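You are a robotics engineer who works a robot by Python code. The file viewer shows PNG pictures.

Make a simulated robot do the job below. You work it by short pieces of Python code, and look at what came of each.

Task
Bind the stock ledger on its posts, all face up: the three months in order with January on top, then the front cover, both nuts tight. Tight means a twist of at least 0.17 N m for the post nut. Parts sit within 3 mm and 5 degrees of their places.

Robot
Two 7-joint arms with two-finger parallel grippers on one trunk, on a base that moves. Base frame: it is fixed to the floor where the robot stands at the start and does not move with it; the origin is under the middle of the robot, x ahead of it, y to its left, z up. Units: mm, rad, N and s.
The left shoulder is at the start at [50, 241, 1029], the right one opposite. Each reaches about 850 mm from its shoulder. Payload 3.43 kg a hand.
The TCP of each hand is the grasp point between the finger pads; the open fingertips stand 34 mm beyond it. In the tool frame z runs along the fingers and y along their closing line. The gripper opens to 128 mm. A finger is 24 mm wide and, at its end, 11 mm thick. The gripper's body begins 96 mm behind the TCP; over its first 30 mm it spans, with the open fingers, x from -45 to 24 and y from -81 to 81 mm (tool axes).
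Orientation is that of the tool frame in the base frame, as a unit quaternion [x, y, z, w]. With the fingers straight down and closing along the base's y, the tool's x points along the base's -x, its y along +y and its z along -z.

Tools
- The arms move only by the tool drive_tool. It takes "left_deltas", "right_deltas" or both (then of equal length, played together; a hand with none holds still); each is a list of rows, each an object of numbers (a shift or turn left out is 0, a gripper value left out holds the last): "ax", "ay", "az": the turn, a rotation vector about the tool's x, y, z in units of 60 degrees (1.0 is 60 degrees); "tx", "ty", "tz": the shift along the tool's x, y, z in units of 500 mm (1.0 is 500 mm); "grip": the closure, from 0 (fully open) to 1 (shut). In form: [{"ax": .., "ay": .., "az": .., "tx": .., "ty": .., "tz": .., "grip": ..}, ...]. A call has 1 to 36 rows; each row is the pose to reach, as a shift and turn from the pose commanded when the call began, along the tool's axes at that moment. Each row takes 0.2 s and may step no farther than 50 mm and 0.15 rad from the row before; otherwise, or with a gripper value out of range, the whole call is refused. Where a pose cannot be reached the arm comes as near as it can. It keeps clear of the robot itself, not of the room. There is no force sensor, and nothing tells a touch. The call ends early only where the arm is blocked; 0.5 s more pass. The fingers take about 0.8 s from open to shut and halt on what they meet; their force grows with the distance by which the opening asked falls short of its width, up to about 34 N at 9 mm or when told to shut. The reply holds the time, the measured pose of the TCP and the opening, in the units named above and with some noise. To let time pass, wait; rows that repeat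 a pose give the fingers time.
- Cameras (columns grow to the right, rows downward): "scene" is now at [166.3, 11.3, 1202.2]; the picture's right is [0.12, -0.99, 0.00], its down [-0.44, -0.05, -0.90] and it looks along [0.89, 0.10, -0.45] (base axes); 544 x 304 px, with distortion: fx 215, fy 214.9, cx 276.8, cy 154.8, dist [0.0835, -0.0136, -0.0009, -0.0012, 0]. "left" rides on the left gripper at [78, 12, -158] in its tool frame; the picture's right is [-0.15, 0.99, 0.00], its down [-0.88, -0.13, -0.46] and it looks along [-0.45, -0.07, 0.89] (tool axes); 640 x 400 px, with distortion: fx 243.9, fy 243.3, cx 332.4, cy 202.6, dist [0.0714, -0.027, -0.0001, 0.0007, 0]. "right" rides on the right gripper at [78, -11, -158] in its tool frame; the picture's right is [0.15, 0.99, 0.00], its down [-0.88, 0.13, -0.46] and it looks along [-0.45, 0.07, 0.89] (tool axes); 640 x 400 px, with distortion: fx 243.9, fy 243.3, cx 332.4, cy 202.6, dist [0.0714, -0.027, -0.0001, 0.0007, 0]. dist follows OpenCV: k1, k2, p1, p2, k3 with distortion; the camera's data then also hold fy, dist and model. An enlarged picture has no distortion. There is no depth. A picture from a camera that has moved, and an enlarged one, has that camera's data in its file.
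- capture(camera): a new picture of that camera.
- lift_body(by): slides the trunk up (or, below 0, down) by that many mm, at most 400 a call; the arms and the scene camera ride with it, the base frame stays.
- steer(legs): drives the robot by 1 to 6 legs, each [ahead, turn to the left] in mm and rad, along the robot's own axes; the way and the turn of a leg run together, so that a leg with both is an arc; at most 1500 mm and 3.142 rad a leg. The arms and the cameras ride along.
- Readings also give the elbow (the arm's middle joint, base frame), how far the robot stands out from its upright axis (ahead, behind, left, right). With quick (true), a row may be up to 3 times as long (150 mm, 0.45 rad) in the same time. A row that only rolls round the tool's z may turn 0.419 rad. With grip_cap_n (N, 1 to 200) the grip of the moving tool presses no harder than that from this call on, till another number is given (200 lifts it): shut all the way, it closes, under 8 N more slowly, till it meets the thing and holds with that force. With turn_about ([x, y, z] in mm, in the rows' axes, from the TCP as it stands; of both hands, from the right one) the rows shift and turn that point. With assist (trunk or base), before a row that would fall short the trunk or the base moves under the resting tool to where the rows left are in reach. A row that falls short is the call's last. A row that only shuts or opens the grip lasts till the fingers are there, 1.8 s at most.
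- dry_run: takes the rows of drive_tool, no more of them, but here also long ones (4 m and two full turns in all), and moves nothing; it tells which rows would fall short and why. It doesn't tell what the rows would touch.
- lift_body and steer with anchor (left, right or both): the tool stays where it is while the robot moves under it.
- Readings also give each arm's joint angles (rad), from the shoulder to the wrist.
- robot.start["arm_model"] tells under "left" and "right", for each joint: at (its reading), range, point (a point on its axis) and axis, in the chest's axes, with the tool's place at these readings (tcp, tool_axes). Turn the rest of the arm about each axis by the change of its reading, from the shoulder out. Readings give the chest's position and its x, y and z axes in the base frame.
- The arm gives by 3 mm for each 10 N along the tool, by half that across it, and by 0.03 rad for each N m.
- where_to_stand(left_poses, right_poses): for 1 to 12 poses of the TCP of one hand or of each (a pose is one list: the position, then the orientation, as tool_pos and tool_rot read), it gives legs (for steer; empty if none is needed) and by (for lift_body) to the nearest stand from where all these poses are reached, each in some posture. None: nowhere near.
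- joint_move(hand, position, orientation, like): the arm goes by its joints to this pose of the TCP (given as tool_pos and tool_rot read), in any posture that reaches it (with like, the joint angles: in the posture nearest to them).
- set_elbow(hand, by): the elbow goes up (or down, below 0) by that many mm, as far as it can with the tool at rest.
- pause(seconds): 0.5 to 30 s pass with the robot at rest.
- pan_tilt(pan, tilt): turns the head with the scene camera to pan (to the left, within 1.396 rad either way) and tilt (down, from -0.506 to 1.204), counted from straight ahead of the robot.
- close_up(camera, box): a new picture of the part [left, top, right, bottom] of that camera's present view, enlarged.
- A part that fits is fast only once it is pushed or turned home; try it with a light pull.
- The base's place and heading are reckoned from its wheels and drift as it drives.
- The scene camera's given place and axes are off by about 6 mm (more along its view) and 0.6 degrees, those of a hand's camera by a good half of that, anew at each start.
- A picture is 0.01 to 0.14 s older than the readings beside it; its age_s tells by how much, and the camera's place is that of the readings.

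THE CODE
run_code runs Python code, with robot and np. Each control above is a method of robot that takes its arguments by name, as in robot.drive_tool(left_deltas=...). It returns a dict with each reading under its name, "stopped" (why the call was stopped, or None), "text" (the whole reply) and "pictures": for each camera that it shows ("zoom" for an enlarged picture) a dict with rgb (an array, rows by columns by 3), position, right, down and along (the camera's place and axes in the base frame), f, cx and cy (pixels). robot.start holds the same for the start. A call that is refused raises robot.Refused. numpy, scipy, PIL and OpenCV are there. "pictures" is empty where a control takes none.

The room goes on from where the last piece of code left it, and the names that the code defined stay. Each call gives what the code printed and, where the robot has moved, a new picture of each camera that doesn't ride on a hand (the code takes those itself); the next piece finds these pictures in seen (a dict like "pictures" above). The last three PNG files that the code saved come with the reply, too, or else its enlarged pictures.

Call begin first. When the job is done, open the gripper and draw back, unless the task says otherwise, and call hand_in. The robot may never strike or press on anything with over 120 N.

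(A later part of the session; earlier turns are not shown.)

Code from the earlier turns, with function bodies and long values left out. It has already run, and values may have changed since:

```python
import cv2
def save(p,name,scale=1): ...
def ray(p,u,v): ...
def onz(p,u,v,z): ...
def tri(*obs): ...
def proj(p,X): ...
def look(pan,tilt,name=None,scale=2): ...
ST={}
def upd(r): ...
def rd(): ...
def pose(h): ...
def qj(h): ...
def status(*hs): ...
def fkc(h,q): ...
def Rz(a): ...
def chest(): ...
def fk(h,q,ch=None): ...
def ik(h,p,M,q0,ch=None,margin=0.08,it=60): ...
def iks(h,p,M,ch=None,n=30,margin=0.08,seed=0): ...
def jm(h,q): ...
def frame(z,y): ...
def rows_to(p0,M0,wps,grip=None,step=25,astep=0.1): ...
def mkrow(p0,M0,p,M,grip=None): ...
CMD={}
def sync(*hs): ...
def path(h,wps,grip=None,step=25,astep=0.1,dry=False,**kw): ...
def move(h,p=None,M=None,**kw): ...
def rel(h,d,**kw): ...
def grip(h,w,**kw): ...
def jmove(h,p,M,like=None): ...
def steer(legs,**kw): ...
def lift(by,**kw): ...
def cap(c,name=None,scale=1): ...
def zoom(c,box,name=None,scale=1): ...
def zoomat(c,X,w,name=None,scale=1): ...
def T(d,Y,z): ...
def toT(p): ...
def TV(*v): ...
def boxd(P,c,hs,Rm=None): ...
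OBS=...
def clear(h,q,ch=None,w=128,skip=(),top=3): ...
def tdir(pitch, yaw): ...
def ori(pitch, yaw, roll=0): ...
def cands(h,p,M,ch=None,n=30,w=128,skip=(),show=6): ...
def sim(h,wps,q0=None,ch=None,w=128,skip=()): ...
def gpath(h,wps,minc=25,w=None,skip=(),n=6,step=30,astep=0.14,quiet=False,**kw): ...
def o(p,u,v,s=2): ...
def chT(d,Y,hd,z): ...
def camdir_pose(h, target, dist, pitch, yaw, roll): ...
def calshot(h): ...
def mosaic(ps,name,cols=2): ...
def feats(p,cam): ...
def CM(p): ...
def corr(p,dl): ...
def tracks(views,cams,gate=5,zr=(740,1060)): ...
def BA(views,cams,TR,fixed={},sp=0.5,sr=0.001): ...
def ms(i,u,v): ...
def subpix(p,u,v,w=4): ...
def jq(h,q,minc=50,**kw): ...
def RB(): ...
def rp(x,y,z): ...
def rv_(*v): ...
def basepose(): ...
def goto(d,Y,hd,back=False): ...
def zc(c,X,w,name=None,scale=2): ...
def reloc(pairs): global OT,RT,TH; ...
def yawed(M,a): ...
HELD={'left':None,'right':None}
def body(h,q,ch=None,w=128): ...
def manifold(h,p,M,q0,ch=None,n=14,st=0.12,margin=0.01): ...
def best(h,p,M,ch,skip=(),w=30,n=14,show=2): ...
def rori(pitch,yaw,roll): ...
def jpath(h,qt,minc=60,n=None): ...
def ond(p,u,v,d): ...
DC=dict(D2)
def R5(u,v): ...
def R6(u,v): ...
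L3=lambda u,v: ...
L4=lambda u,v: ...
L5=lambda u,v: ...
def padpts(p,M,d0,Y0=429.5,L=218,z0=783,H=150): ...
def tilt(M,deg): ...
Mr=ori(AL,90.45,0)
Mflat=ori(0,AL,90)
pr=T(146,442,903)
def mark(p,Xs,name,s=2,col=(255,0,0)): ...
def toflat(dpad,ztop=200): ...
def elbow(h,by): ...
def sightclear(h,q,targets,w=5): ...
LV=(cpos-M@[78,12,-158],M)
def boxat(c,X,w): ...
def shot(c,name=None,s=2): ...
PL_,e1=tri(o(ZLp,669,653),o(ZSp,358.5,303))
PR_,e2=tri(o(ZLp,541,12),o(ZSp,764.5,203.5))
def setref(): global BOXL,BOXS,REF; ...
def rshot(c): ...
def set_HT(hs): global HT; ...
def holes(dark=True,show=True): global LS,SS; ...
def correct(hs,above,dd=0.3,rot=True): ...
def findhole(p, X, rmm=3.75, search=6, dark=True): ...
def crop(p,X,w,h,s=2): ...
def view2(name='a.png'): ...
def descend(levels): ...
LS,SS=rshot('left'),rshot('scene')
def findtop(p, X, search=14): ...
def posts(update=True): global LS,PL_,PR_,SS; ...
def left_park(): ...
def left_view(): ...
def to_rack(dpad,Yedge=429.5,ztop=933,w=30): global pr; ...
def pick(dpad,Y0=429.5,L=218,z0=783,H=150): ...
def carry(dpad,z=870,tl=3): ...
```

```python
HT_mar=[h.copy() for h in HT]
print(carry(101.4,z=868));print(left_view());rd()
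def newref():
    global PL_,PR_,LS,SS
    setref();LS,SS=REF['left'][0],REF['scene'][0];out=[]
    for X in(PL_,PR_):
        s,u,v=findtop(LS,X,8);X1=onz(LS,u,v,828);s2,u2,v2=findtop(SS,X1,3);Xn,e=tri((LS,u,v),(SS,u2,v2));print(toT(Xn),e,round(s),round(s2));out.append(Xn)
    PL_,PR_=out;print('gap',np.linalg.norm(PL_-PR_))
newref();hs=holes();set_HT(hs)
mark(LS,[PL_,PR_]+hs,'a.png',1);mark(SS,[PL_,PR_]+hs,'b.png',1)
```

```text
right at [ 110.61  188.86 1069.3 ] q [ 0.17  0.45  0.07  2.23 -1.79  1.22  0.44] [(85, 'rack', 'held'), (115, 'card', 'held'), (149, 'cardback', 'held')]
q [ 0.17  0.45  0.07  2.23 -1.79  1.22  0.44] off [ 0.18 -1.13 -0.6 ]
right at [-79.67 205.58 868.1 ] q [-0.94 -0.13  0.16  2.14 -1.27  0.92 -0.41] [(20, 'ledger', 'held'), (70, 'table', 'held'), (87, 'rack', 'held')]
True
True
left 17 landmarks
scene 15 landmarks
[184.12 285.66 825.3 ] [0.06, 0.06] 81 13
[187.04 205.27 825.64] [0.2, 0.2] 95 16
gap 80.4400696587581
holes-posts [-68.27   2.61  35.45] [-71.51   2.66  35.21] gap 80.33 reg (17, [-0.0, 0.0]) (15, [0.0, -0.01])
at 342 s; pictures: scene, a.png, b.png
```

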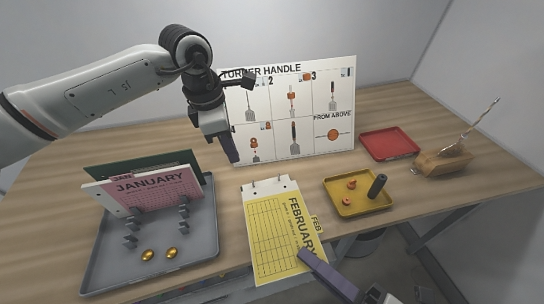

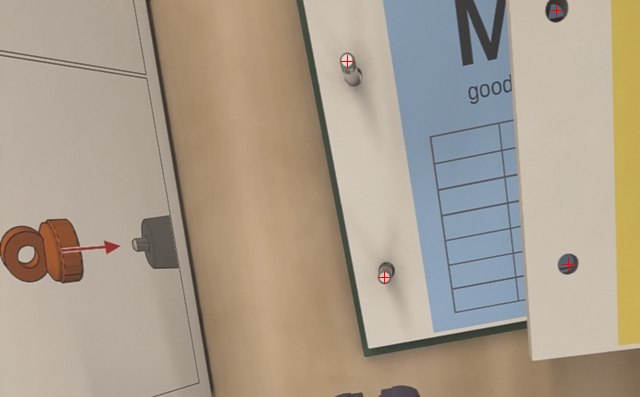

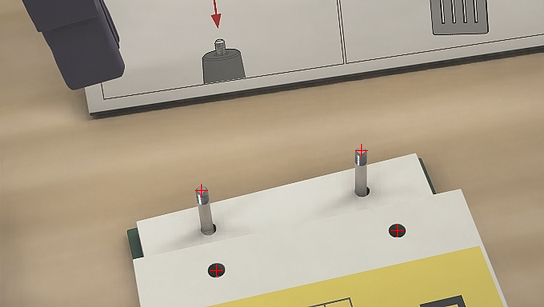

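```python
def align(th=10):
    hs=holes(show=False)
    for ab in (th+10,th+4,th+2.5):
        p,M=correct(hs,ab);path('right',[(p,M)],step=12);hs=holes();set_HT(hs)
    for k in range(3):
        err=max(np.linalg.norm((hs[0]-PL_-TV(.3,0,0))[:2]),np.linalg.norm((hs[1]-PR_-TV(.3,0,0))[:2]))
        if err<0.6:return True
        p,M=correct(hs,th+2.5,rot=False);p=CMD['right'][0]+0.7*(p-CMD['right'][0]);path('right',[(p,M)],step=12);hs=holes();set_HT(hs)
    return False
if align(): descend([8.5,5,1.5])
else: view2()
print(toT(pose('right')[0]),toT(CMD['right'][0]))
```

```text
holes-posts [ 0.37 -1.38 19.6 ] [ 0.23 -1.37 19.46] gap 80.42 reg (17, [0.26, -0.04]) (14, [0.13, 0.03])
holes-posts [ 0.72 -0.2  14.71] [ 0.62 -0.14 14.46] gap 80.38 reg (17, [-0.0, 0.11]) (15, [0.09, -0.02])
holes-posts [ 0.56  1.19 13.52] [ 1.08  1.26 13.06] gap 80.39 reg (17, [0.04, 0.01]) (13, [-0.05, 0.03])
holes-posts [-0.72  0.28 12.79] [-0.21  0.38 12.31] gap 80.36 reg (17, [0.13, 0.04]) (14, [0.04, 0.01])
holes-posts [ 0.23  0.13 12.87] [ 0.81  0.2  12.39] gap 80.39 reg (17, [-0.05, -0.0]) (15, [0.08, 0.05])
holes-posts [-0.33  0.03  8.53] [0.12 0.11 8.15] gap 80.37 reg (17, [0.04, -0.12]) (15, [-0.08, 0.04])
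holes-posts [-0.08  0.73  4.53] [0.44 0.8  4.14] gap 80.39 reg (17, [0.1, 0.0]) (14, [-0.12, 0.08])
holes-posts [-0.31 -0.05  2.03] [ 0.19 -0.03  1.54] gap 80.44 reg (17, [-0.07, 0.06]) (15, [0.06, 0.05])
[ -8.19 193.19 834.2 ] [ -7.83 193.89 833.97]
at 348 s; pictures: scene, a.png
```

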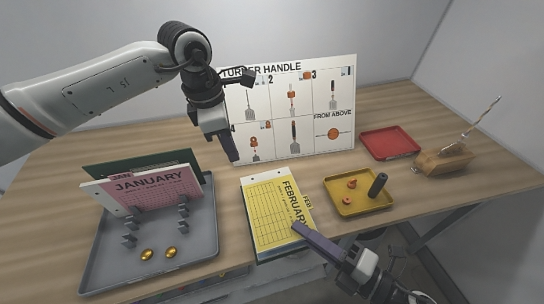

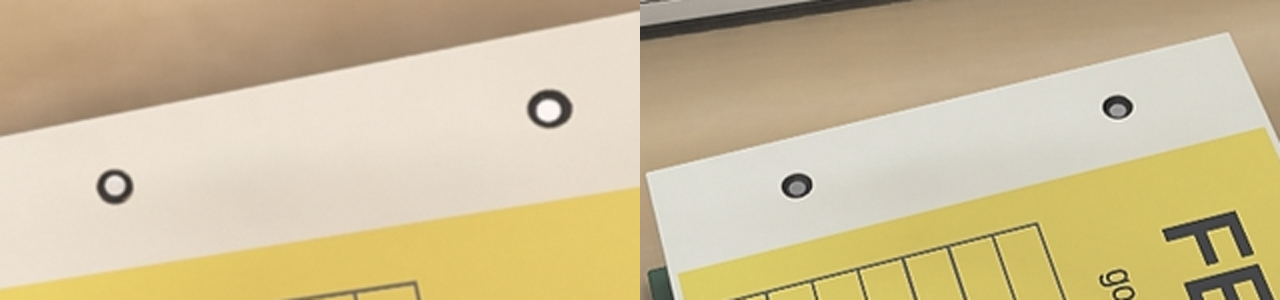

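```python
def release(zt,w=17):
    z=toT(pose('right')[0])[2];rel('right',[0,0,zt-z],step=3);print(toT(pose('right')[0]),pose('right')[0]-CMD['right'][0])
    print(grip('right',w));HELD['right']=None;posts()
    rel('right',TV(-14,-3,0),step=4);rel('right',TV(-12,0,-3),step=4);posts()
    rel('right',TV(-8,0,-2.5),step=4);rel('right',TV(-28,0,0),step=5);rel('right',TV(-25,0,10),step=15);posts()
    a=zc('scene',T(90,250,800),190);b=zoom('right',[220,40,440,240]);mosaic([a,b],'a.png')
release(824)
```

```text
[ -7.54 193.52 823.4 ] [ 0.2  -0.42 -0.37]
16.8
posts [184.17 285.59 825.3 ] [187.09 205.05 825.64] moved [ 0.05 -0.06  0.  ] [ 0.05 -0.22  0.  ] gap 80.59
posts [183.91 285.45 825.3 ] [186.72 204.86 825.64] moved [-0.26 -0.14  0.  ] [-0.37 -0.19  0.  ] gap 80.63
posts [183.71 285.42 825.3 ] [186.57 204.84 825.64] moved [-0.2  -0.03  0.  ] [-0.15 -0.02  0.  ] gap 80.63
at 356 s; pictures: scene, a.png
```

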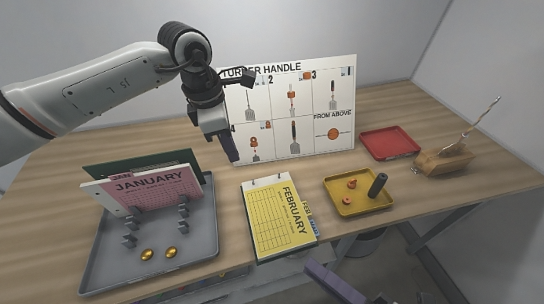

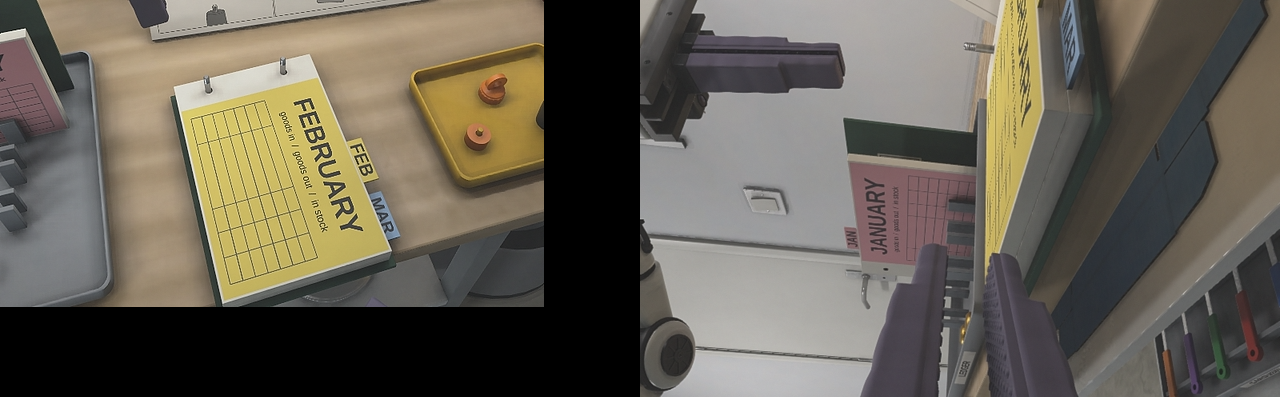

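```python
print(left_park());print(to_rack(190.6,429.7,933))
Zr=zoom('right',[240,100,440,230],'a.png',1)
```

```text
True
right at [190.65 385.13 944.3 ] q [ 0.82  0.13 -0.63  1.26 -1.76  1.35 -1.01] [(5, 'rack', 'finger'), (86, 'card', 'body'), (110, 'ledger', 'finger')]
True
at 371 s; pictures: scene, a.png
```

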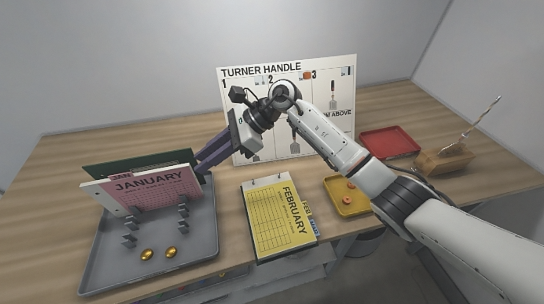

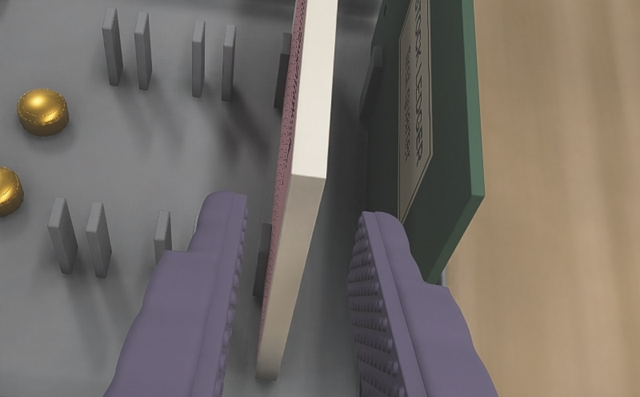

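```python
if pick(190.6) and carry(190.6,z=874,tl=4.5) and left_view():
    rd();newref();hs=holes();set_HT(hs)
    mark(LS,[PL_,PR_]+hs,'b.png',1);mark(SS,[PL_,PR_]+hs,'c.png',1)
```

```text
width 9.8 [ 0.27  0.07 -0.3 ]
right at [ 109.38  188.93 1070.4 ] q [ 0.17  0.49  0.06  2.23 -1.78  1.19  0.46] [(83, 'rack', 'held'), (117, 'card', 'held'), (150, 'cardback', 'held')]
q [ 0.17  0.49  0.06  2.23 -1.78  1.19  0.46] off [-0.82 -0.73  0.3 ]
right at [-81.56 203.79 874.  ] q [-0.96 -0.09  0.14  2.18 -1.27  0.87 -0.37] [(22, 'ledger', 'held'), (72, 'table', 'held'), (87, 'rack', 'held')]
left 15 landmarks
scene 15 landmarks
[181.94 286.05 828.2 ] [0.4, 0.4] 78 14
[184.74 206.27 828.15] [0.5, 0.5] 93 20
gap 79.83561574728805
holes-posts [-70.31   4.75  35.73] [-72.9    4.64  35.47] gap 79.89 reg (15, [0.0, 0.0]) (15, [0.0, -0.01])
at 401 s; pictures: scene, a.png, b.png, c.png
```

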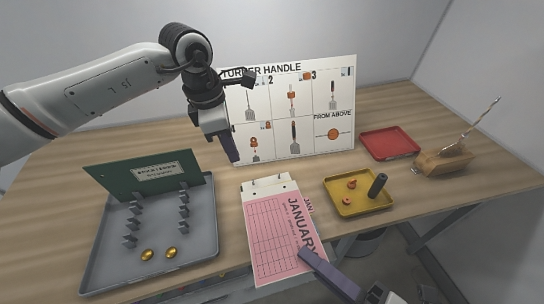

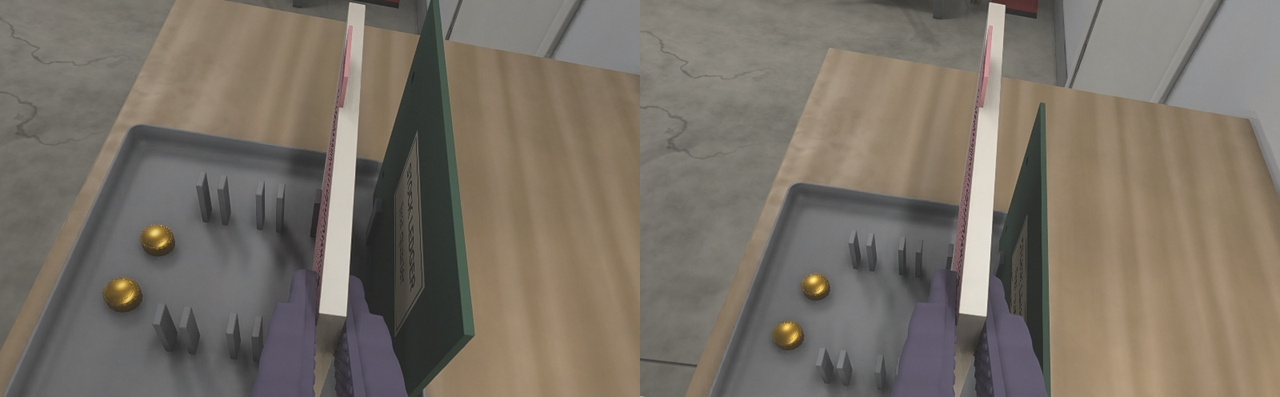

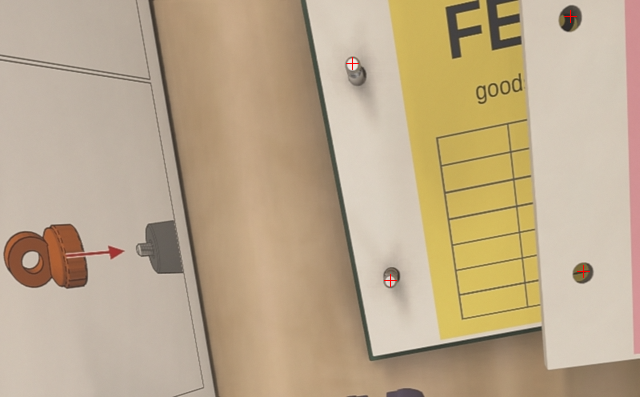

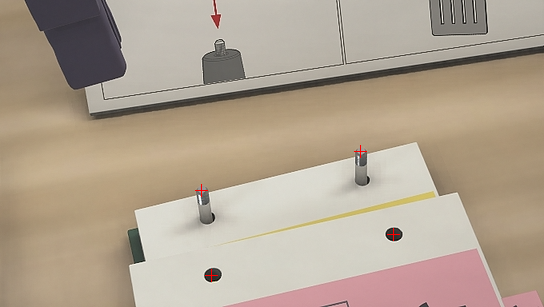

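```python
if align(): descend([8.5,5,1.5])
else: view2()
print(toT(pose('right')[0]),toT(CMD['right'][0]))
```

```text
holes-posts [ 1.66 -1.33 20.15] [ 1.35 -1.39 20.24] gap 79.89 reg (15, [-0.01, -0.03]) (11, [0.07, -0.07])
holes-posts [-0.78  0.01 13.83] [-0.72  0.01 13.88] gap 79.84 reg (15, [-0.14, 0.02]) (11, [0.19, -0.08])
holes-posts [ 0.15  0.79 11.92] [ 0.29  0.86 12.08] gap 79.77 reg (15, [-0.09, -0.11]) (11, [0.21, -0.18])
holes-posts [ 0.82 -0.51 12.09] [ 1.03 -0.5  12.1 ] gap 79.83 reg (15, [-0.07, -0.11]) (11, [0.15, -0.07])
holes-posts [-0.05 -0.45 11.95] [ 0.09 -0.43 12.03] gap 79.83 reg (15, [-0.02, 0.05]) (11, [-0.1, -0.16])
holes-posts [0.09 0.31 8.36] [0.16 0.41 8.44] gap 79.74 reg (15, [-0.06, -0.03]) (11, [0.16, -0.07])
holes-posts [0.39 0.83 5.83] [0.44 0.85 6.09] gap 79.82 reg (15, [-0.06, 0.1]) (11, [0.24, -0.1])
holes-posts [ 0.02 -0.    1.34] [ 0.1  -0.01  1.49] gap 79.85 reg (15, [0.01, 0.04]) (11, [0.31, -0.14])
[ -7.9  193.24 840.4 ] [ -6.72 194.33 840.31]
at 407 s; pictures: scene, a.png
```

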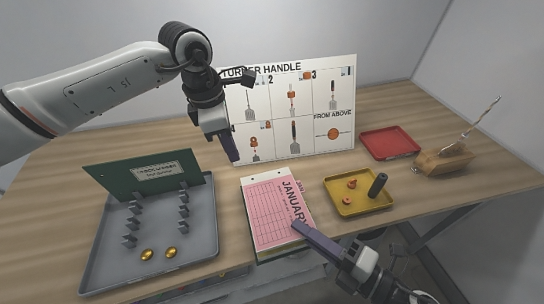

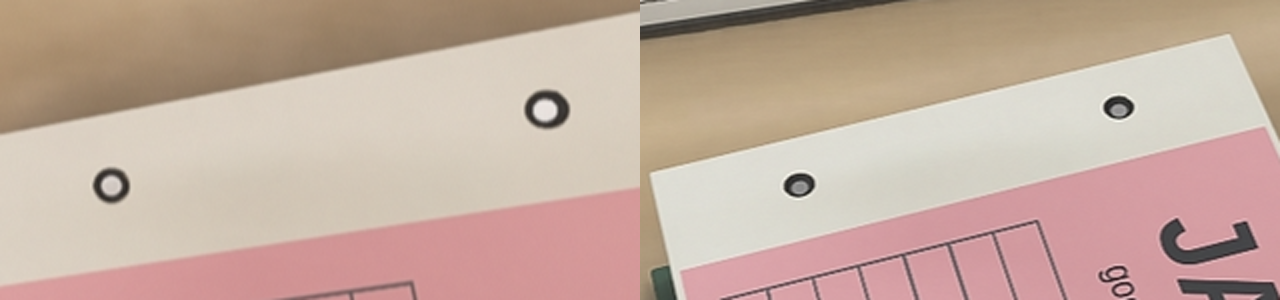

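```python
release(834)
```

```text
[ -6.79 195.4  834.9 ] [0.13 1.06 0.99]
16.8
posts [182.08 286.48 828.2 ] [184.75 206.8  828.15] moved [0.14 0.43 0.  ] [0.01 0.54 0.  ] gap 79.73
posts [181.98 286.43 828.2 ] [184.69 206.79 828.15] moved [-0.1  -0.05  0.  ] [-0.06 -0.01  0.  ] gap 79.68
posts [181.97 286.53 828.2 ] [184.66 206.75 828.15] moved [-0.   0.1  0. ] [-0.03 -0.04  0.  ] gap 79.83
at 415 s; pictures: scene, a.png
```

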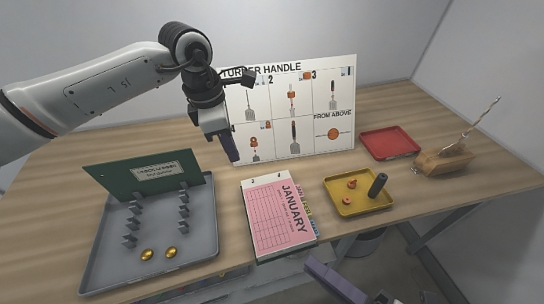

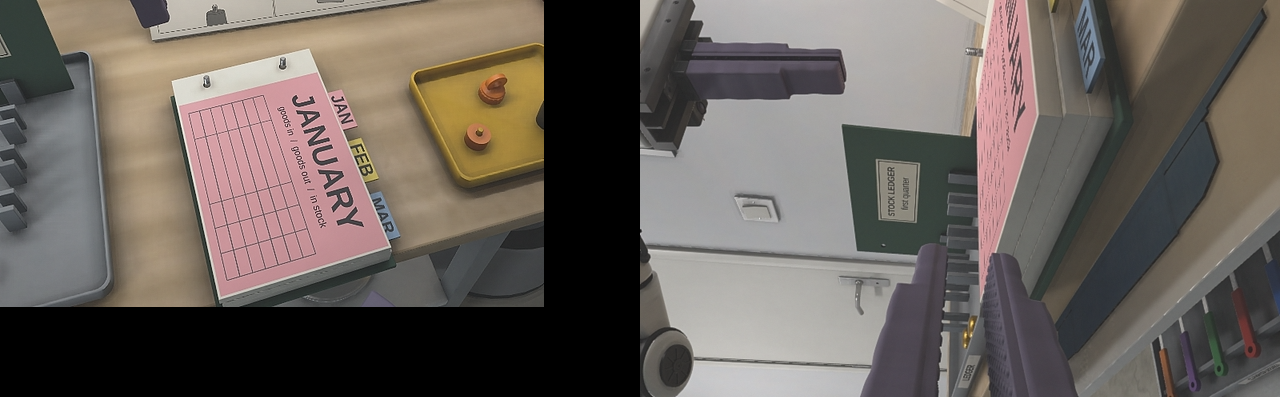

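```python
print(left_park());print(to_rack(235.5,423,942))
Zr=corr(zoom('right',[240,100,440,230],'a.png',1.5),DC['right'])
```

```text
True
right at [235.98 377.84 953.5 ] q [ 0.97  0.08 -0.65  0.98 -1.7   1.36 -1.15] [(12, 'rack', 'finger'), (49, 'card', 'body'), (82, 'cardback', 'body')]
True
at 429 s; pictures: scene, a.png
```

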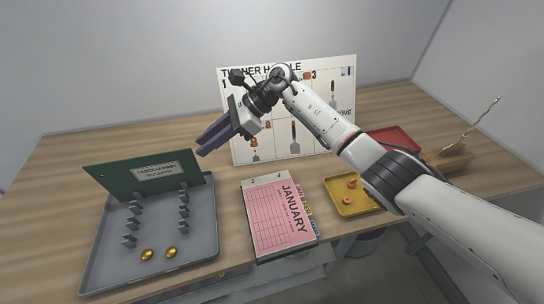

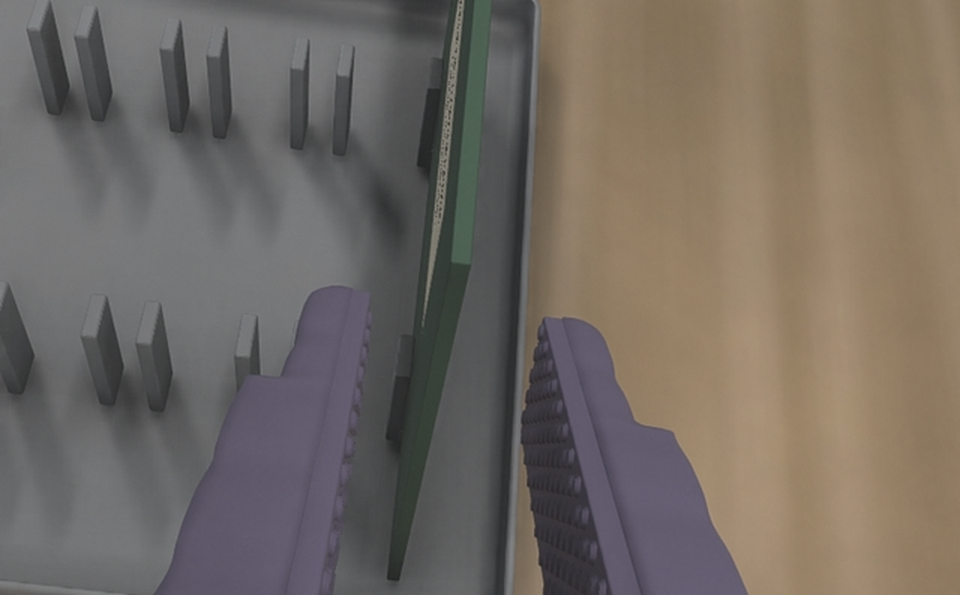

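```python
HT=[h+Mr.T@TV(3.5,6.5,-4) for h in HT]
if pick(235.5,423,227,783,160) and carry(235.5,z=876,tl=6) and left_view():
    rd();newref();hs=holes();set_HT(hs)
    mark(LS,[PL_,PR_]+hs,'b.png',1);mark(SS,[PL_,PR_]+hs,'c.png',1)
```

```text
width 3.4 [-1.93  0.11  0.4 ]
right at [ 108.98  188.34 1071.4 ] q [ 0.17  0.53  0.03  2.23 -1.75  1.14  0.46] [(74, 'rack', 'held'), (111, 'card', 'held'), (146, 'cardback', 'held')]
q [ 0.17  0.47  0.07  2.23 -1.77  1.21  0.45] off [-1.32 -1.13  1.3 ]
right at [-80.35 203.82 876.8 ] q [-0.97 -0.08  0.14  2.21 -1.31  0.84 -0.32] [(17, 'ledger', 'held'), (67, 'table', 'held'), (79, 'rack', 'held')]
left 21 landmarks
scene 16 landmarks
[183.87 284.94 830.67] [0.57, 0.57] 83 16
[186.63 207.   830.35] [1.02, 1.02] 93 13
gap 77.98547637190033
holes-posts [-63.14   8.53  24.89] [-66.01   5.91  25.28] gap 80.56 reg (21, [-0.0, 0.0]) (16, [0.0, -0.0])
at 459 s; pictures: scene, a.png, b.png, c.png
```

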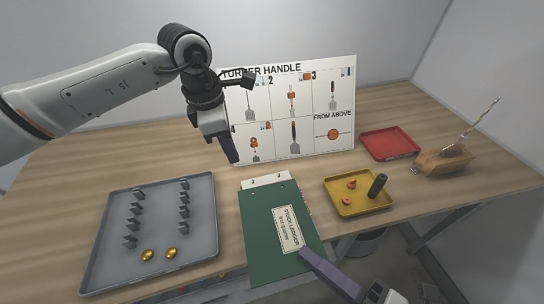

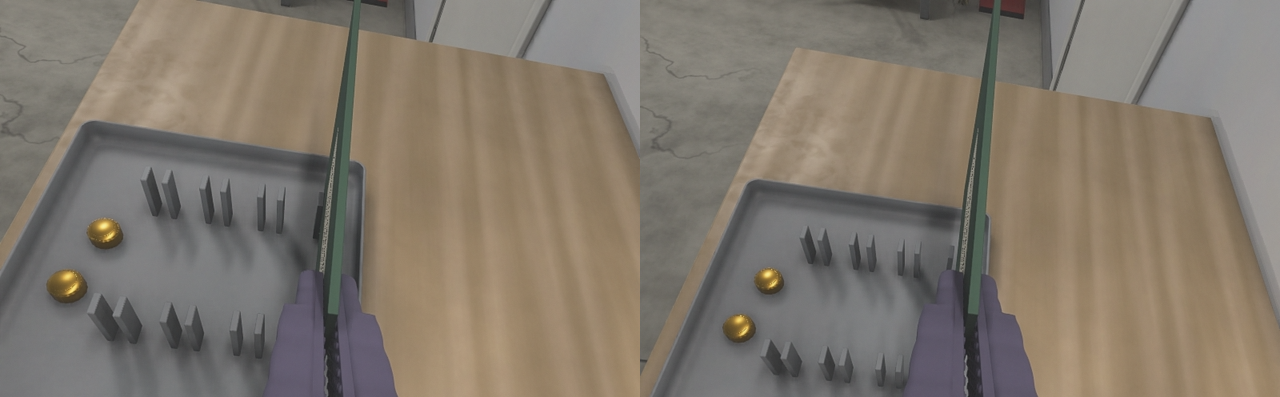

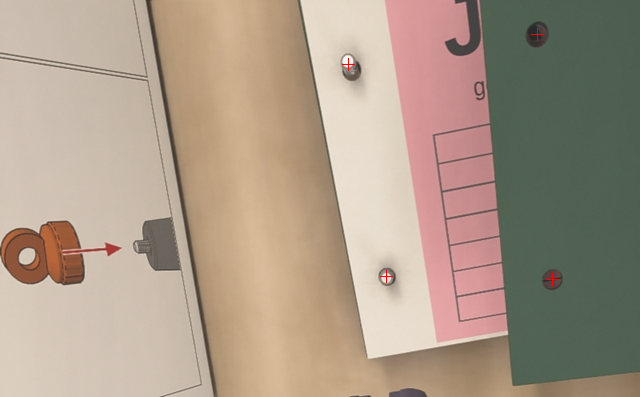

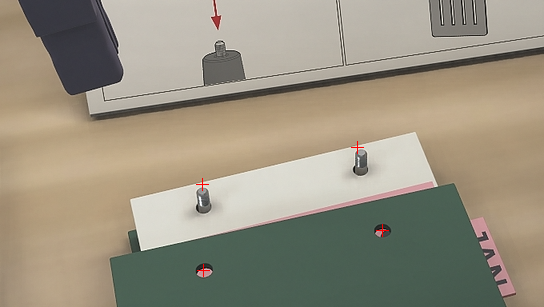

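```python
def cropabs(p,u0,v0,w,h,s): return cv2.resize(p['rgb'][v0:v0+h,u0:u0+w],None,fx=s,fy=s,interpolation=cv2.INTER_CUBIC)
Sref=REF['scene'][0];Lref=REF['left'][0]
mosaic([cropabs(Sref,183,175,40,40,8),cropabs(Sref,341,138,40,40,8)],'a.png')
print([findtop(Lref,X,8) for X in(PL_,PR_)])
```

```text
[(np.float32(83.96261), np.float64(385.86390183805986), np.float64(277.5287259139429)), (np.float32(92.99814), np.float64(347.6056535514806), np.float64(61.31500259592388))]
at 459 s; pictures: a.png
```

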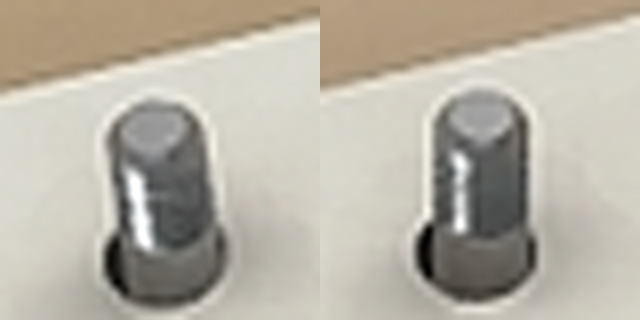

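```python
PL_,e1=tri((Lref,385.86,277.53),(Sref,183+154.5/8-.5,175+127.5/8-.5));PR_,e2=tri((Lref,347.6,61.3),(Sref,341+162.5/8-.5,138+115.5/8-.5))
print(toT(PL_),e1,toT(PR_),e2,np.linalg.norm(PL_-PR_))
print(align(th=3.5));view2()
```

```text
[184.09 285.62 825.45] [0.22, 0.22] [186.82 205.1  825.57] [0.06, 0.06] 80.57038948777566
holes-posts [ 0.3   0.18 12.44] [ 0.03  0.03 12.65] gap 80.71 reg (19, [0.23, 0.18]) (16, [-0.02, -0.03])
holes-posts [-0.97  0.61  6.76] [-0.25  0.54  6.09] gap 80.67 reg (19, [-0.0, -0.09]) (16, [-0.06, 0.12])
holes-posts [ 1.21 -0.32  6.12] [ 0.69 -0.41  6.69] gap 80.64 reg (19, [0.05, 0.04]) (16, [0.03, 0.05])
holes-posts [ 0.8  -0.23  5.73] [ 0.4  -0.32  6.22] gap 80.66 reg (19, [0.03, -0.14]) (16, [0.06, -0.04])
True
at 462 s; pictures: scene, a.png
```

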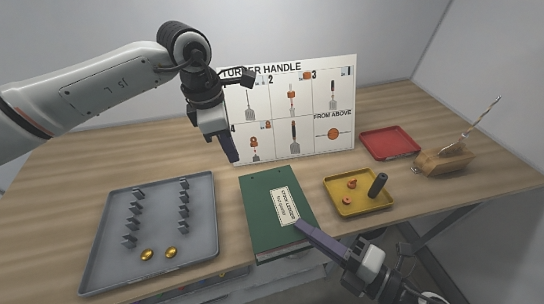

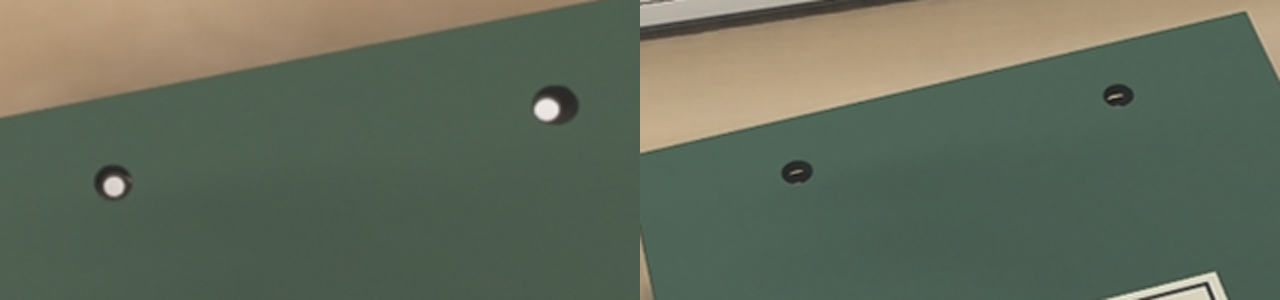

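```python
descend([3,0.5]);print(toT(pose('right')[0]),toT(CMD['right'][0]))
rel('right',[0,0,-4],step=2);LS,SS=rshot('left'),rshot('scene');view2();print(toT(pose('right')[0]),toT(CMD['right'][0]))
```

```text
holes-posts [ 0.39 -0.3   3.27] [ 0.36 -0.52  3.03] gap 80.8 reg (20, [0.07, -0.2]) (16, [0.07, -0.04])
holes-posts [1.28 0.66 0.6 ] [1.27 0.54 0.54] gap 80.69 reg (20, [0.18, 0.05]) (16, [0.08, -0.04])
[-12.63 189.27 848.8 ] [-12.95 191.17 848.04]
[-12.5  190.21 846.5 ] [-12.95 191.17 844.04]
at 464 s; pictures: scene, a.png
```

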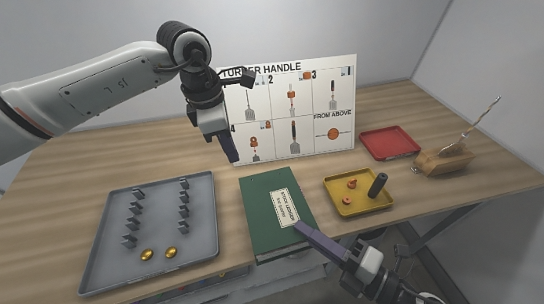

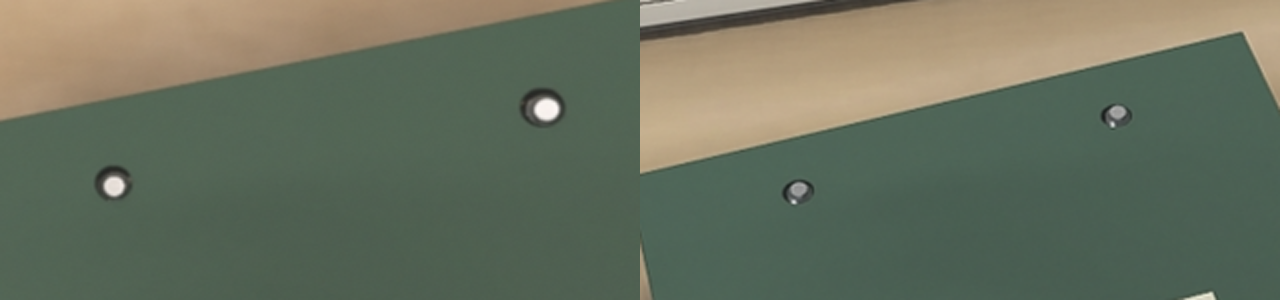

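```python
release(842,w=11)
```

```text
[-14.62 190.1  839.6 ] [-1.85 -0.72  0.06]
10.6
posts [184.21 285.85 825.45] [186.89 204.94 825.57] moved [0.12 0.23 0.  ] [ 0.07 -0.16  0.  ] gap 80.96
posts [184.21 285.85 825.45] [186.88 204.95 825.57] moved [-0.  0.  0.] [-0.01  0.02  0.  ] gap 80.94
posts [184.21 285.85 825.45] [186.86 204.94 825.57] moved [-0.  0.  0.] [-0.02 -0.01  0.  ] gap 80.96
at 472 s; pictures: scene, a.png
```

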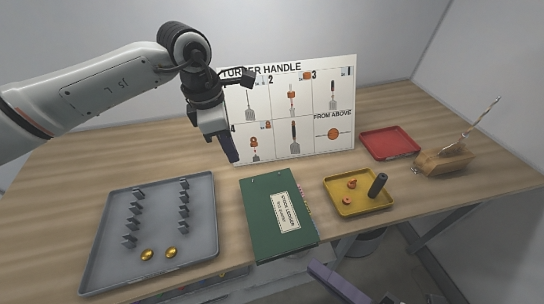

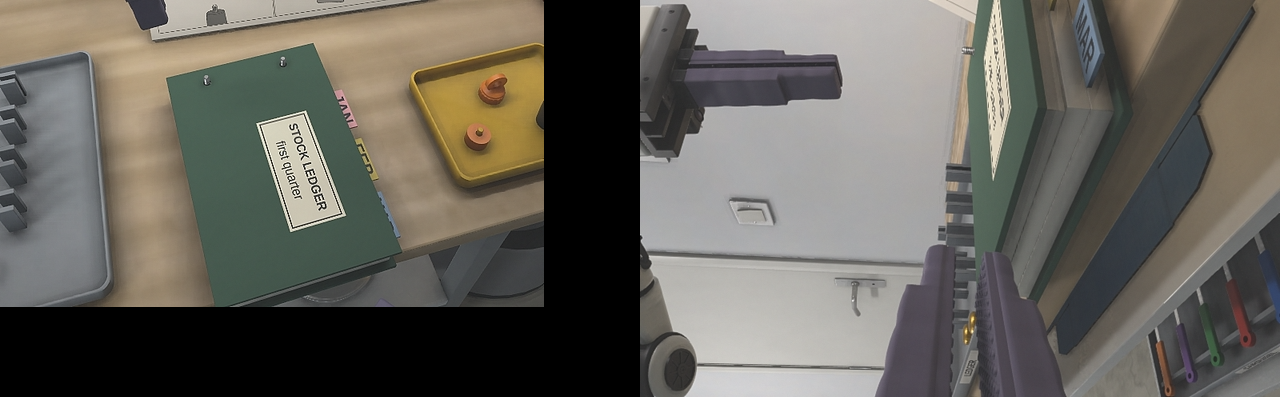

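```python
print(left_park())
OBS['rack']=lambda P:np.minimum(boxd(P,(140,538,790),(135,140,10)),boxd(P,(167,537,805),(75,80,22)))
OBS['ledger']=lambda P:boxd(P,(86,243,805),(117,84,25))
Mn=ori(90,90,0)
M=CMD['right'][1]
gpath('right',[(T(-40,200,910),M),(T(70,200,990),Mflat),(T(140,230,1020),ori(30,60,30)),(T(140,300,980),ori(60,80,0))],minc=12)
for zc_ in(1200,1120):
    ch=(np.r_[chest()[0][:2],zc_],chest()[1])
    for X in [(52,508,819),(62,561,819),(184,286,855),(186,205,855)]:
        print(zc_,X,end=' ');sim('right',[(T(X[0],X[1],930),Mn),(T(*X),Mn)],ch=ch,w=40,skip=('rack','ledger','table'))
```

```text
True
right at [140.56 300.02 979.3 ] q [ 0.93  0.35 -0.75  1.72 -1.94  1.65 -0.43] [(115, 'ledger', 'finger'), (123, 'handle', 'upper'), (165, 'table', 'finger')]
1200 (52, 508, 819) sim (119, 'handle', 'upper') jm 0.01 err 0.009 q [ 1.16 -0.39 -1.57  0.97 -1.98  1.48 -0.24]
1200 (62, 561, 819) sim (119, 'handle', 'upper') jm 0.01 err 0.368 q [ 1.09 -0.39 -1.47  0.84 -2.09  1.54 -0.18]
1200 (184, 286, 855) sim (70, 'card', 'finger') jm 0.17 err 0 q [ 1.09  0.1  -1.13  1.16 -2.16  1.7  -0.7 ]
1200 (186, 205, 855) sim (64, 'card', 'finger') jm 0.14 err 0 q [ 1.05  0.3  -1.07  1.3  -2.14  1.72 -0.79]
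1120 (52, 508, 819) sim (64, 'handle', 'upper') jm 0.01 err 0 q [ 1.37 -0.38 -1.56  1.06 -1.78  1.55 -0.17]
1120 (62, 561, 819) sim (64, 'handle', 'upper') jm 0.01 err 0.349 q [ 1.48 -0.39 -1.73  0.91 -1.56  1.43 -0.07]
1120 (184, 286, 855) sim (67, 'handle', 'upper') jm 0.04 err 0 q [ 1.21  0.11 -1.08  1.23 -2.08  1.84 -0.66]
1120 (186, 205, 855) sim (64, 'card', 'finger') jm 0.01 err 0 q [ 1.17  0.31 -1.03  1.36 -2.05  1.86 -0.74]
at 484 s; pictures: scene
```

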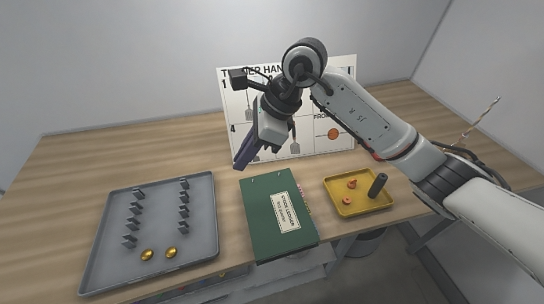

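```python
gpath('right',[(T(120,230,1020),ori(30,60,30)),(T(70,170,990),Mflat),(T(0,170,930),Mflat)],minc=12,quiet=True)
steer([[0,np.radians(-13)]]);print(basepose())
S12=corr(look(0.25,0.85),DC['scene'])
Mn=ori(90,-90,0)
for X in [(52,508,819),(62,561,819),(184,286,855),(186,205,855)]:
    print(X,end=' ');sim('left',[(T(100,540,1000),ori(70,-60,0)),(T(X[0],X[1],930),Mn),(T(*X),Mn)],w=40,skip=('rack','ledger','table'))
grip('left',44)
gpath('left',[(T(110,600,1050),ori(65,-50,0)),(T(55,560,920),ori(80,-90,0))],minc=30)
ZN1=zc('left',T(56,535,792),150,'a.png',1.5)
```

```text
(np.float64(-339.4383843765215), np.float64(338.79227858278796), np.float64(-0.28312911587401257))
(52, 508, 819) sim (144, 'shelf', 'cam') jm 0.19 err 0 q [ 0.92  1.16 -1.39  2.19 -2.03  1.39 -0.23]
(62, 561, 819) sim (144, 'shelf', 'cam') jm 0.21 err 0 q [ 0.89  1.32 -1.37  2.17 -1.98  1.29 -0.39]
(184, 286, 855) sim (70, 'card', 'finger') jm 0.22 err 0 q [ 1.23  0.36 -1.41  1.36 -1.89  1.54 -0.31]
(186, 205, 855) sim (64, 'card', 'finger') jm 0.22 err 0 q [ 1.27  0.09 -1.43  1.04 -1.88  1.51 -0.35]
left at [ 53.99 561.1  919.2 ] q [ 1.01  1.55 -1.21  2.3  -1.62  1.28 -0.55] [(56, 'rack', 'finger'), (103, 'table', 'finger'), (224, 'ledger', 'finger')]
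at 497 s; pictures: scene, a.png
```

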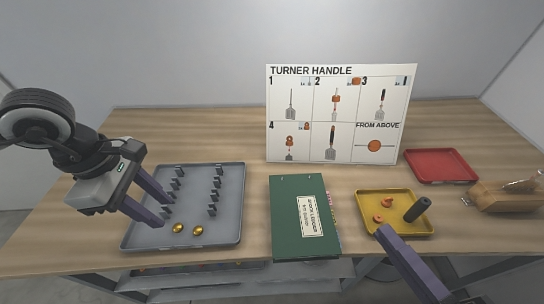

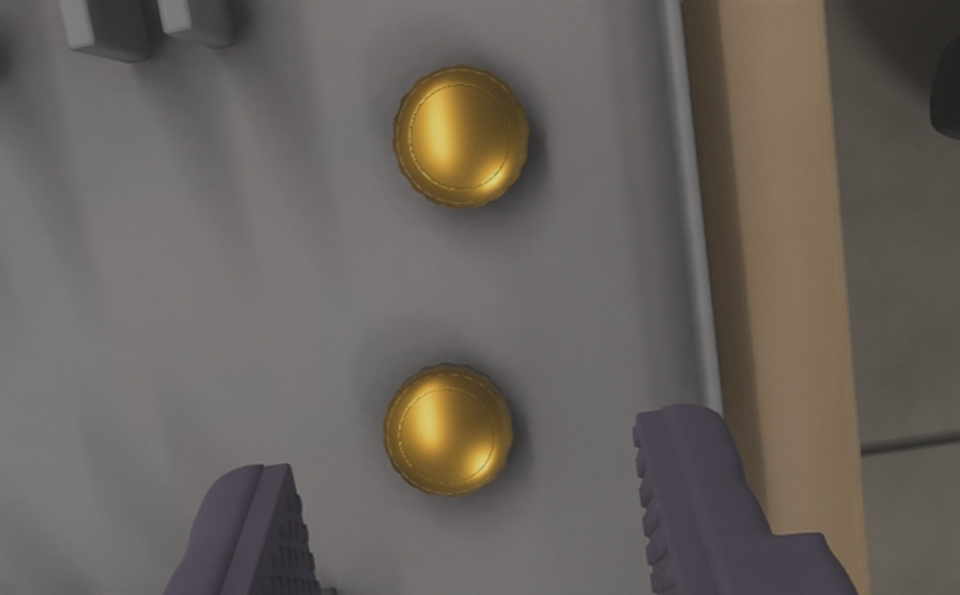

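```python
elbow('left',-70)
ZN2=zc('scene',T(56,535,792),60);ZN3=zc('right',T(56,535,792),107)
mosaic([ZN2,ZN3],'a.png')
for n,(u,v) in dict(R=(461,136),L=(448,430)).items(): print(n,[toT(onz(*o(ZN1,u,v,1.5),z)) for z in(790,797)],toT(ZN1['position']))
print(np.linalg.norm(onz(*o(ZN1,393,136,1.5),793)-onz(*o(ZN1,529,136,1.5),793)))
```

```text
q [-0.07  1.36 -0.03  2.3  -1.7   1.49 -0.57] off [-0.28  1.17 -0.7 ]
R [array([ 53.86, 504.59, 790.  ]), array([ 53.61, 504.68, 797.  ])] [  43.13  508.68 1088.84]
L [array([ 64.52, 557.62, 790.  ]), array([ 64.01, 556.47, 797.  ])] [  43.13  508.68 1088.84]
24.60382564208465
at 499 s; pictures: scene, a.png
```

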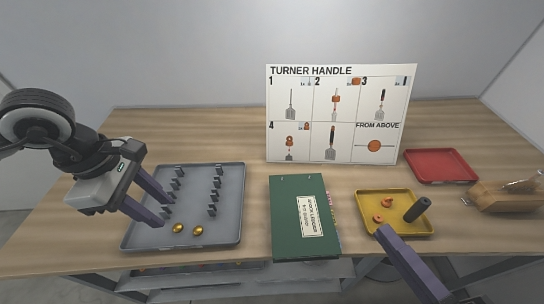

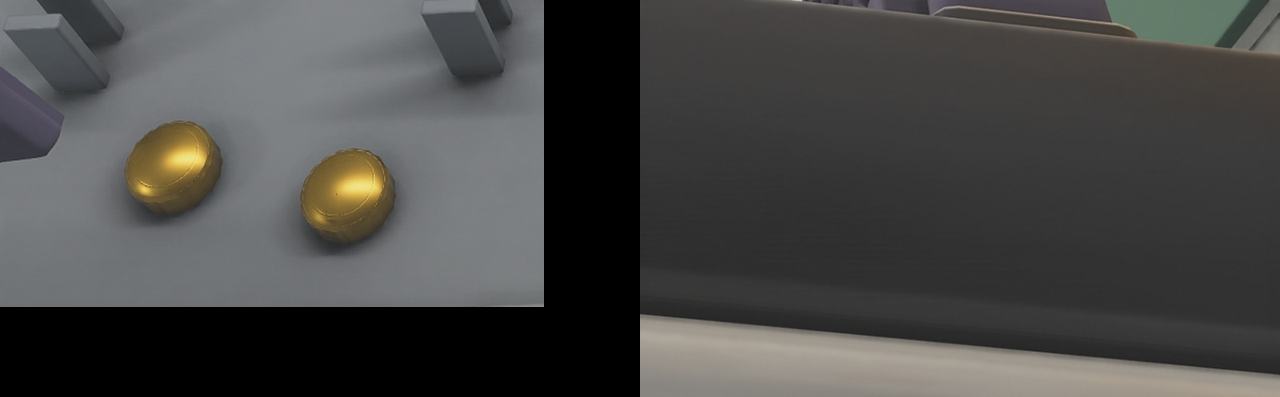

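```python
NR,e=tri(o(ZN1,461,135.5,1.5),(ZN2,342,186));print(toT(NR),e)
NL,e=tri(o(ZN1,447.5,436,1.5),(ZN2,167,157));print(toT(NL),e)
pn_=np.r_[NR[:2],819.]
gpath('left',[(pn_+[0,0,60],Mn),(pn_+[0,0,25],Mn)],minc=5,skip=('rack',),step=15)
BOXN=[275,120,385,200]
Zn=corr(zoom('left',BOXN),DC['left']);p,M=pose('left')
mark(Zn,[NR,p+M@[12,22,34],p+M@[12,-22,34],p+M@[-12,22,34],p+M@[-12,-22,34]],'a.png',1.5)
```

```text
[ 53.49 504.79 793.96] [0.33, 0.33]
[ 64.57 558.31 792.84] [0.03, 0.03]
left at [ 54.29 505.02 842.4 ] q [ 0.41  1.   -0.7   2.22 -2.11  1.71 -0.37] [(27, 'table', 'finger'), (165, 'ledger', 'finger'), (244, 'card', 'finger')]
at 502 s; pictures: scene, a.png
```

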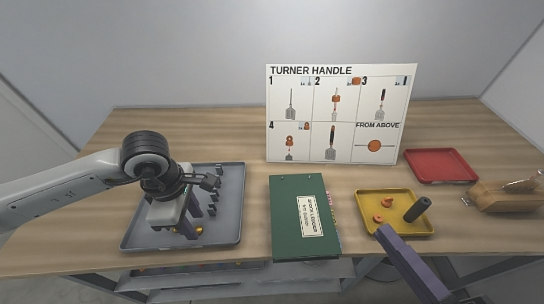

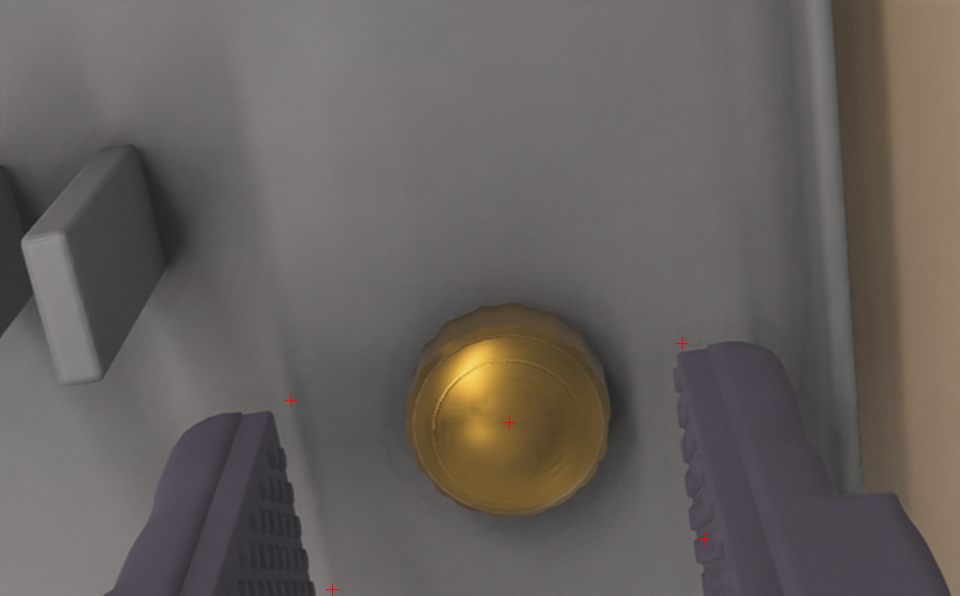

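```python
def intool(pic,h='left'):
    p,M=pose(h);q=dict(pic);q['position']=M.T@(pic['position']-p)
    for k in('right','down','along'):q[k]=M.T@pic[k]
    return q
Ct=intool(Zn);print(Ct['position'],Ct['right'].round(4).tolist(),Ct['along'].round(4).tolist())
a,b=onz(*o(Ct,272,412,1.5),34),onz(*o(Ct,678,353,1.5),34);print(a,b,ST['left_grip_width'])
Ct['position']=Ct['position']-np.array([(a[0]+b[0])/2-11.6,(a[1]+b[1])/2,0]);CT=Ct;print(CT['position'])
zt=toT(pose('left')[0])[2]-793.5
for dz in(-1.5,0,1.5):print(onz(*o(CT,510,424,1.5),zt+dz),np.linalg.norm(onz(*o(CT,407,422,1.5),zt+dz+3)-onz(*o(CT,610,412,1.5),zt+dz+3)))
```

```text
[  79.58   11.66 -159.07] [-0.151, 0.9885, -0.0007] [-0.4511, -0.0683, 0.8899]
[ 10.88 -24.43  34.  ] [10.89 21.45 34.  ] 43.7
[  80.29   13.15 -159.07]
[ 0.98  2.62 47.4 ] 24.837793620673406
[ 0.4   2.55 48.9 ] 25.015657809922153
[-0.18  2.47 50.4 ] 25.1935219991709
at 502 s; pictures: none, as the robot has not moved
```

```python
pn2=CMD['left'][0]+Mn@[0.4,2.55,0];pn2[2]=819.3
gpath('left',[(pn2+[0,0,15],Mn),(pn2,Mn)],minc=-10,skip=('rack',),step=6);print(pose('left')[0]-CMD['left'][0])
print(grip('left',31));print(grip('left',0,grip_cap_n=200));rd();print(ST['left_grip_width'],pose('left')[0]-CMD['left'][0])
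a=zoom('left',BOXN);rel('left',[0,0,25],step=6);b=zoom('left',BOXN);mosaic([a,b],'a.png');NB=b
```

```text
left at [ 51.48 503.77 818.9 ] q [ 0.37  0.99 -0.73  2.19 -2.17  1.66 -0.38] [(3, 'table', 'finger'), (151, 'ledger', 'cam'), (237, 'card', 'body')]
[ 0.41 -0.72 -0.4 ]
31.0
23.7
23.7 [ 0.41 -0.82 -0.3 ]
at 507 s; pictures: scene, a.png
```

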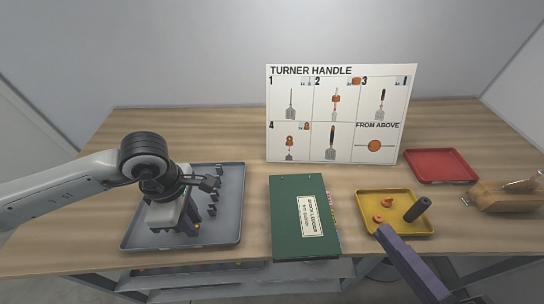

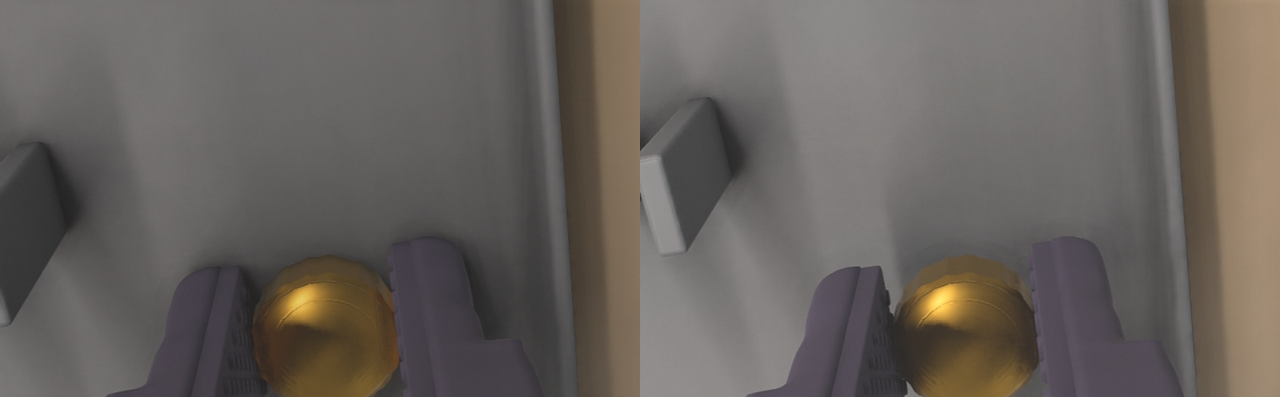

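```python
PRg=T(186,205,828);PLg=T(184,286,828)
gpath('left',[(CMD['left'][0]+[0,0,70],Mn),(PRg+[0,0,85],Mn),(PRg+[0,0,75],Mn)],minc=15,step=20)
RV=camdir_pose('right',T(185,235,832),335,19,22,180);print(toT(RV[0]))
w=[(T(0,150,950),ori(10,28,135)),RV];sim('right',w,w=11);gpath('right',w,minc=15)
rd();Zo=zoom('left',[275,100,385,200]);Zr=zc('right',T(185,225,845),150)
mosaic([Zo,Zr],'a.png')
```

```text
left at [186.03 205.45 902.7 ] q [ 1.28  0.09 -1.28  1.09 -1.95  1.66 -0.35] [(39, 'ledger', 'finger'), (89, 'table', 'finger'), (93, 'card', 'finger')]
[ 37.75 173.97 873.53]
sim (21, 'ledger', 'finger') jm 0.05 err 0 q [-0.47 -0.35  0.01  2.19 -2.38  0.97  1.97]
right at [ 38.44 173.93 872.5 ] q [-0.43  0.01 -0.19  2.19 -2.45  0.72  2.33] [(22, 'ledger', 'finger'), (72, 'table', 'finger'), (91, 'ytray', 'body')]
at 518 s; pictures: scene, a.png
```

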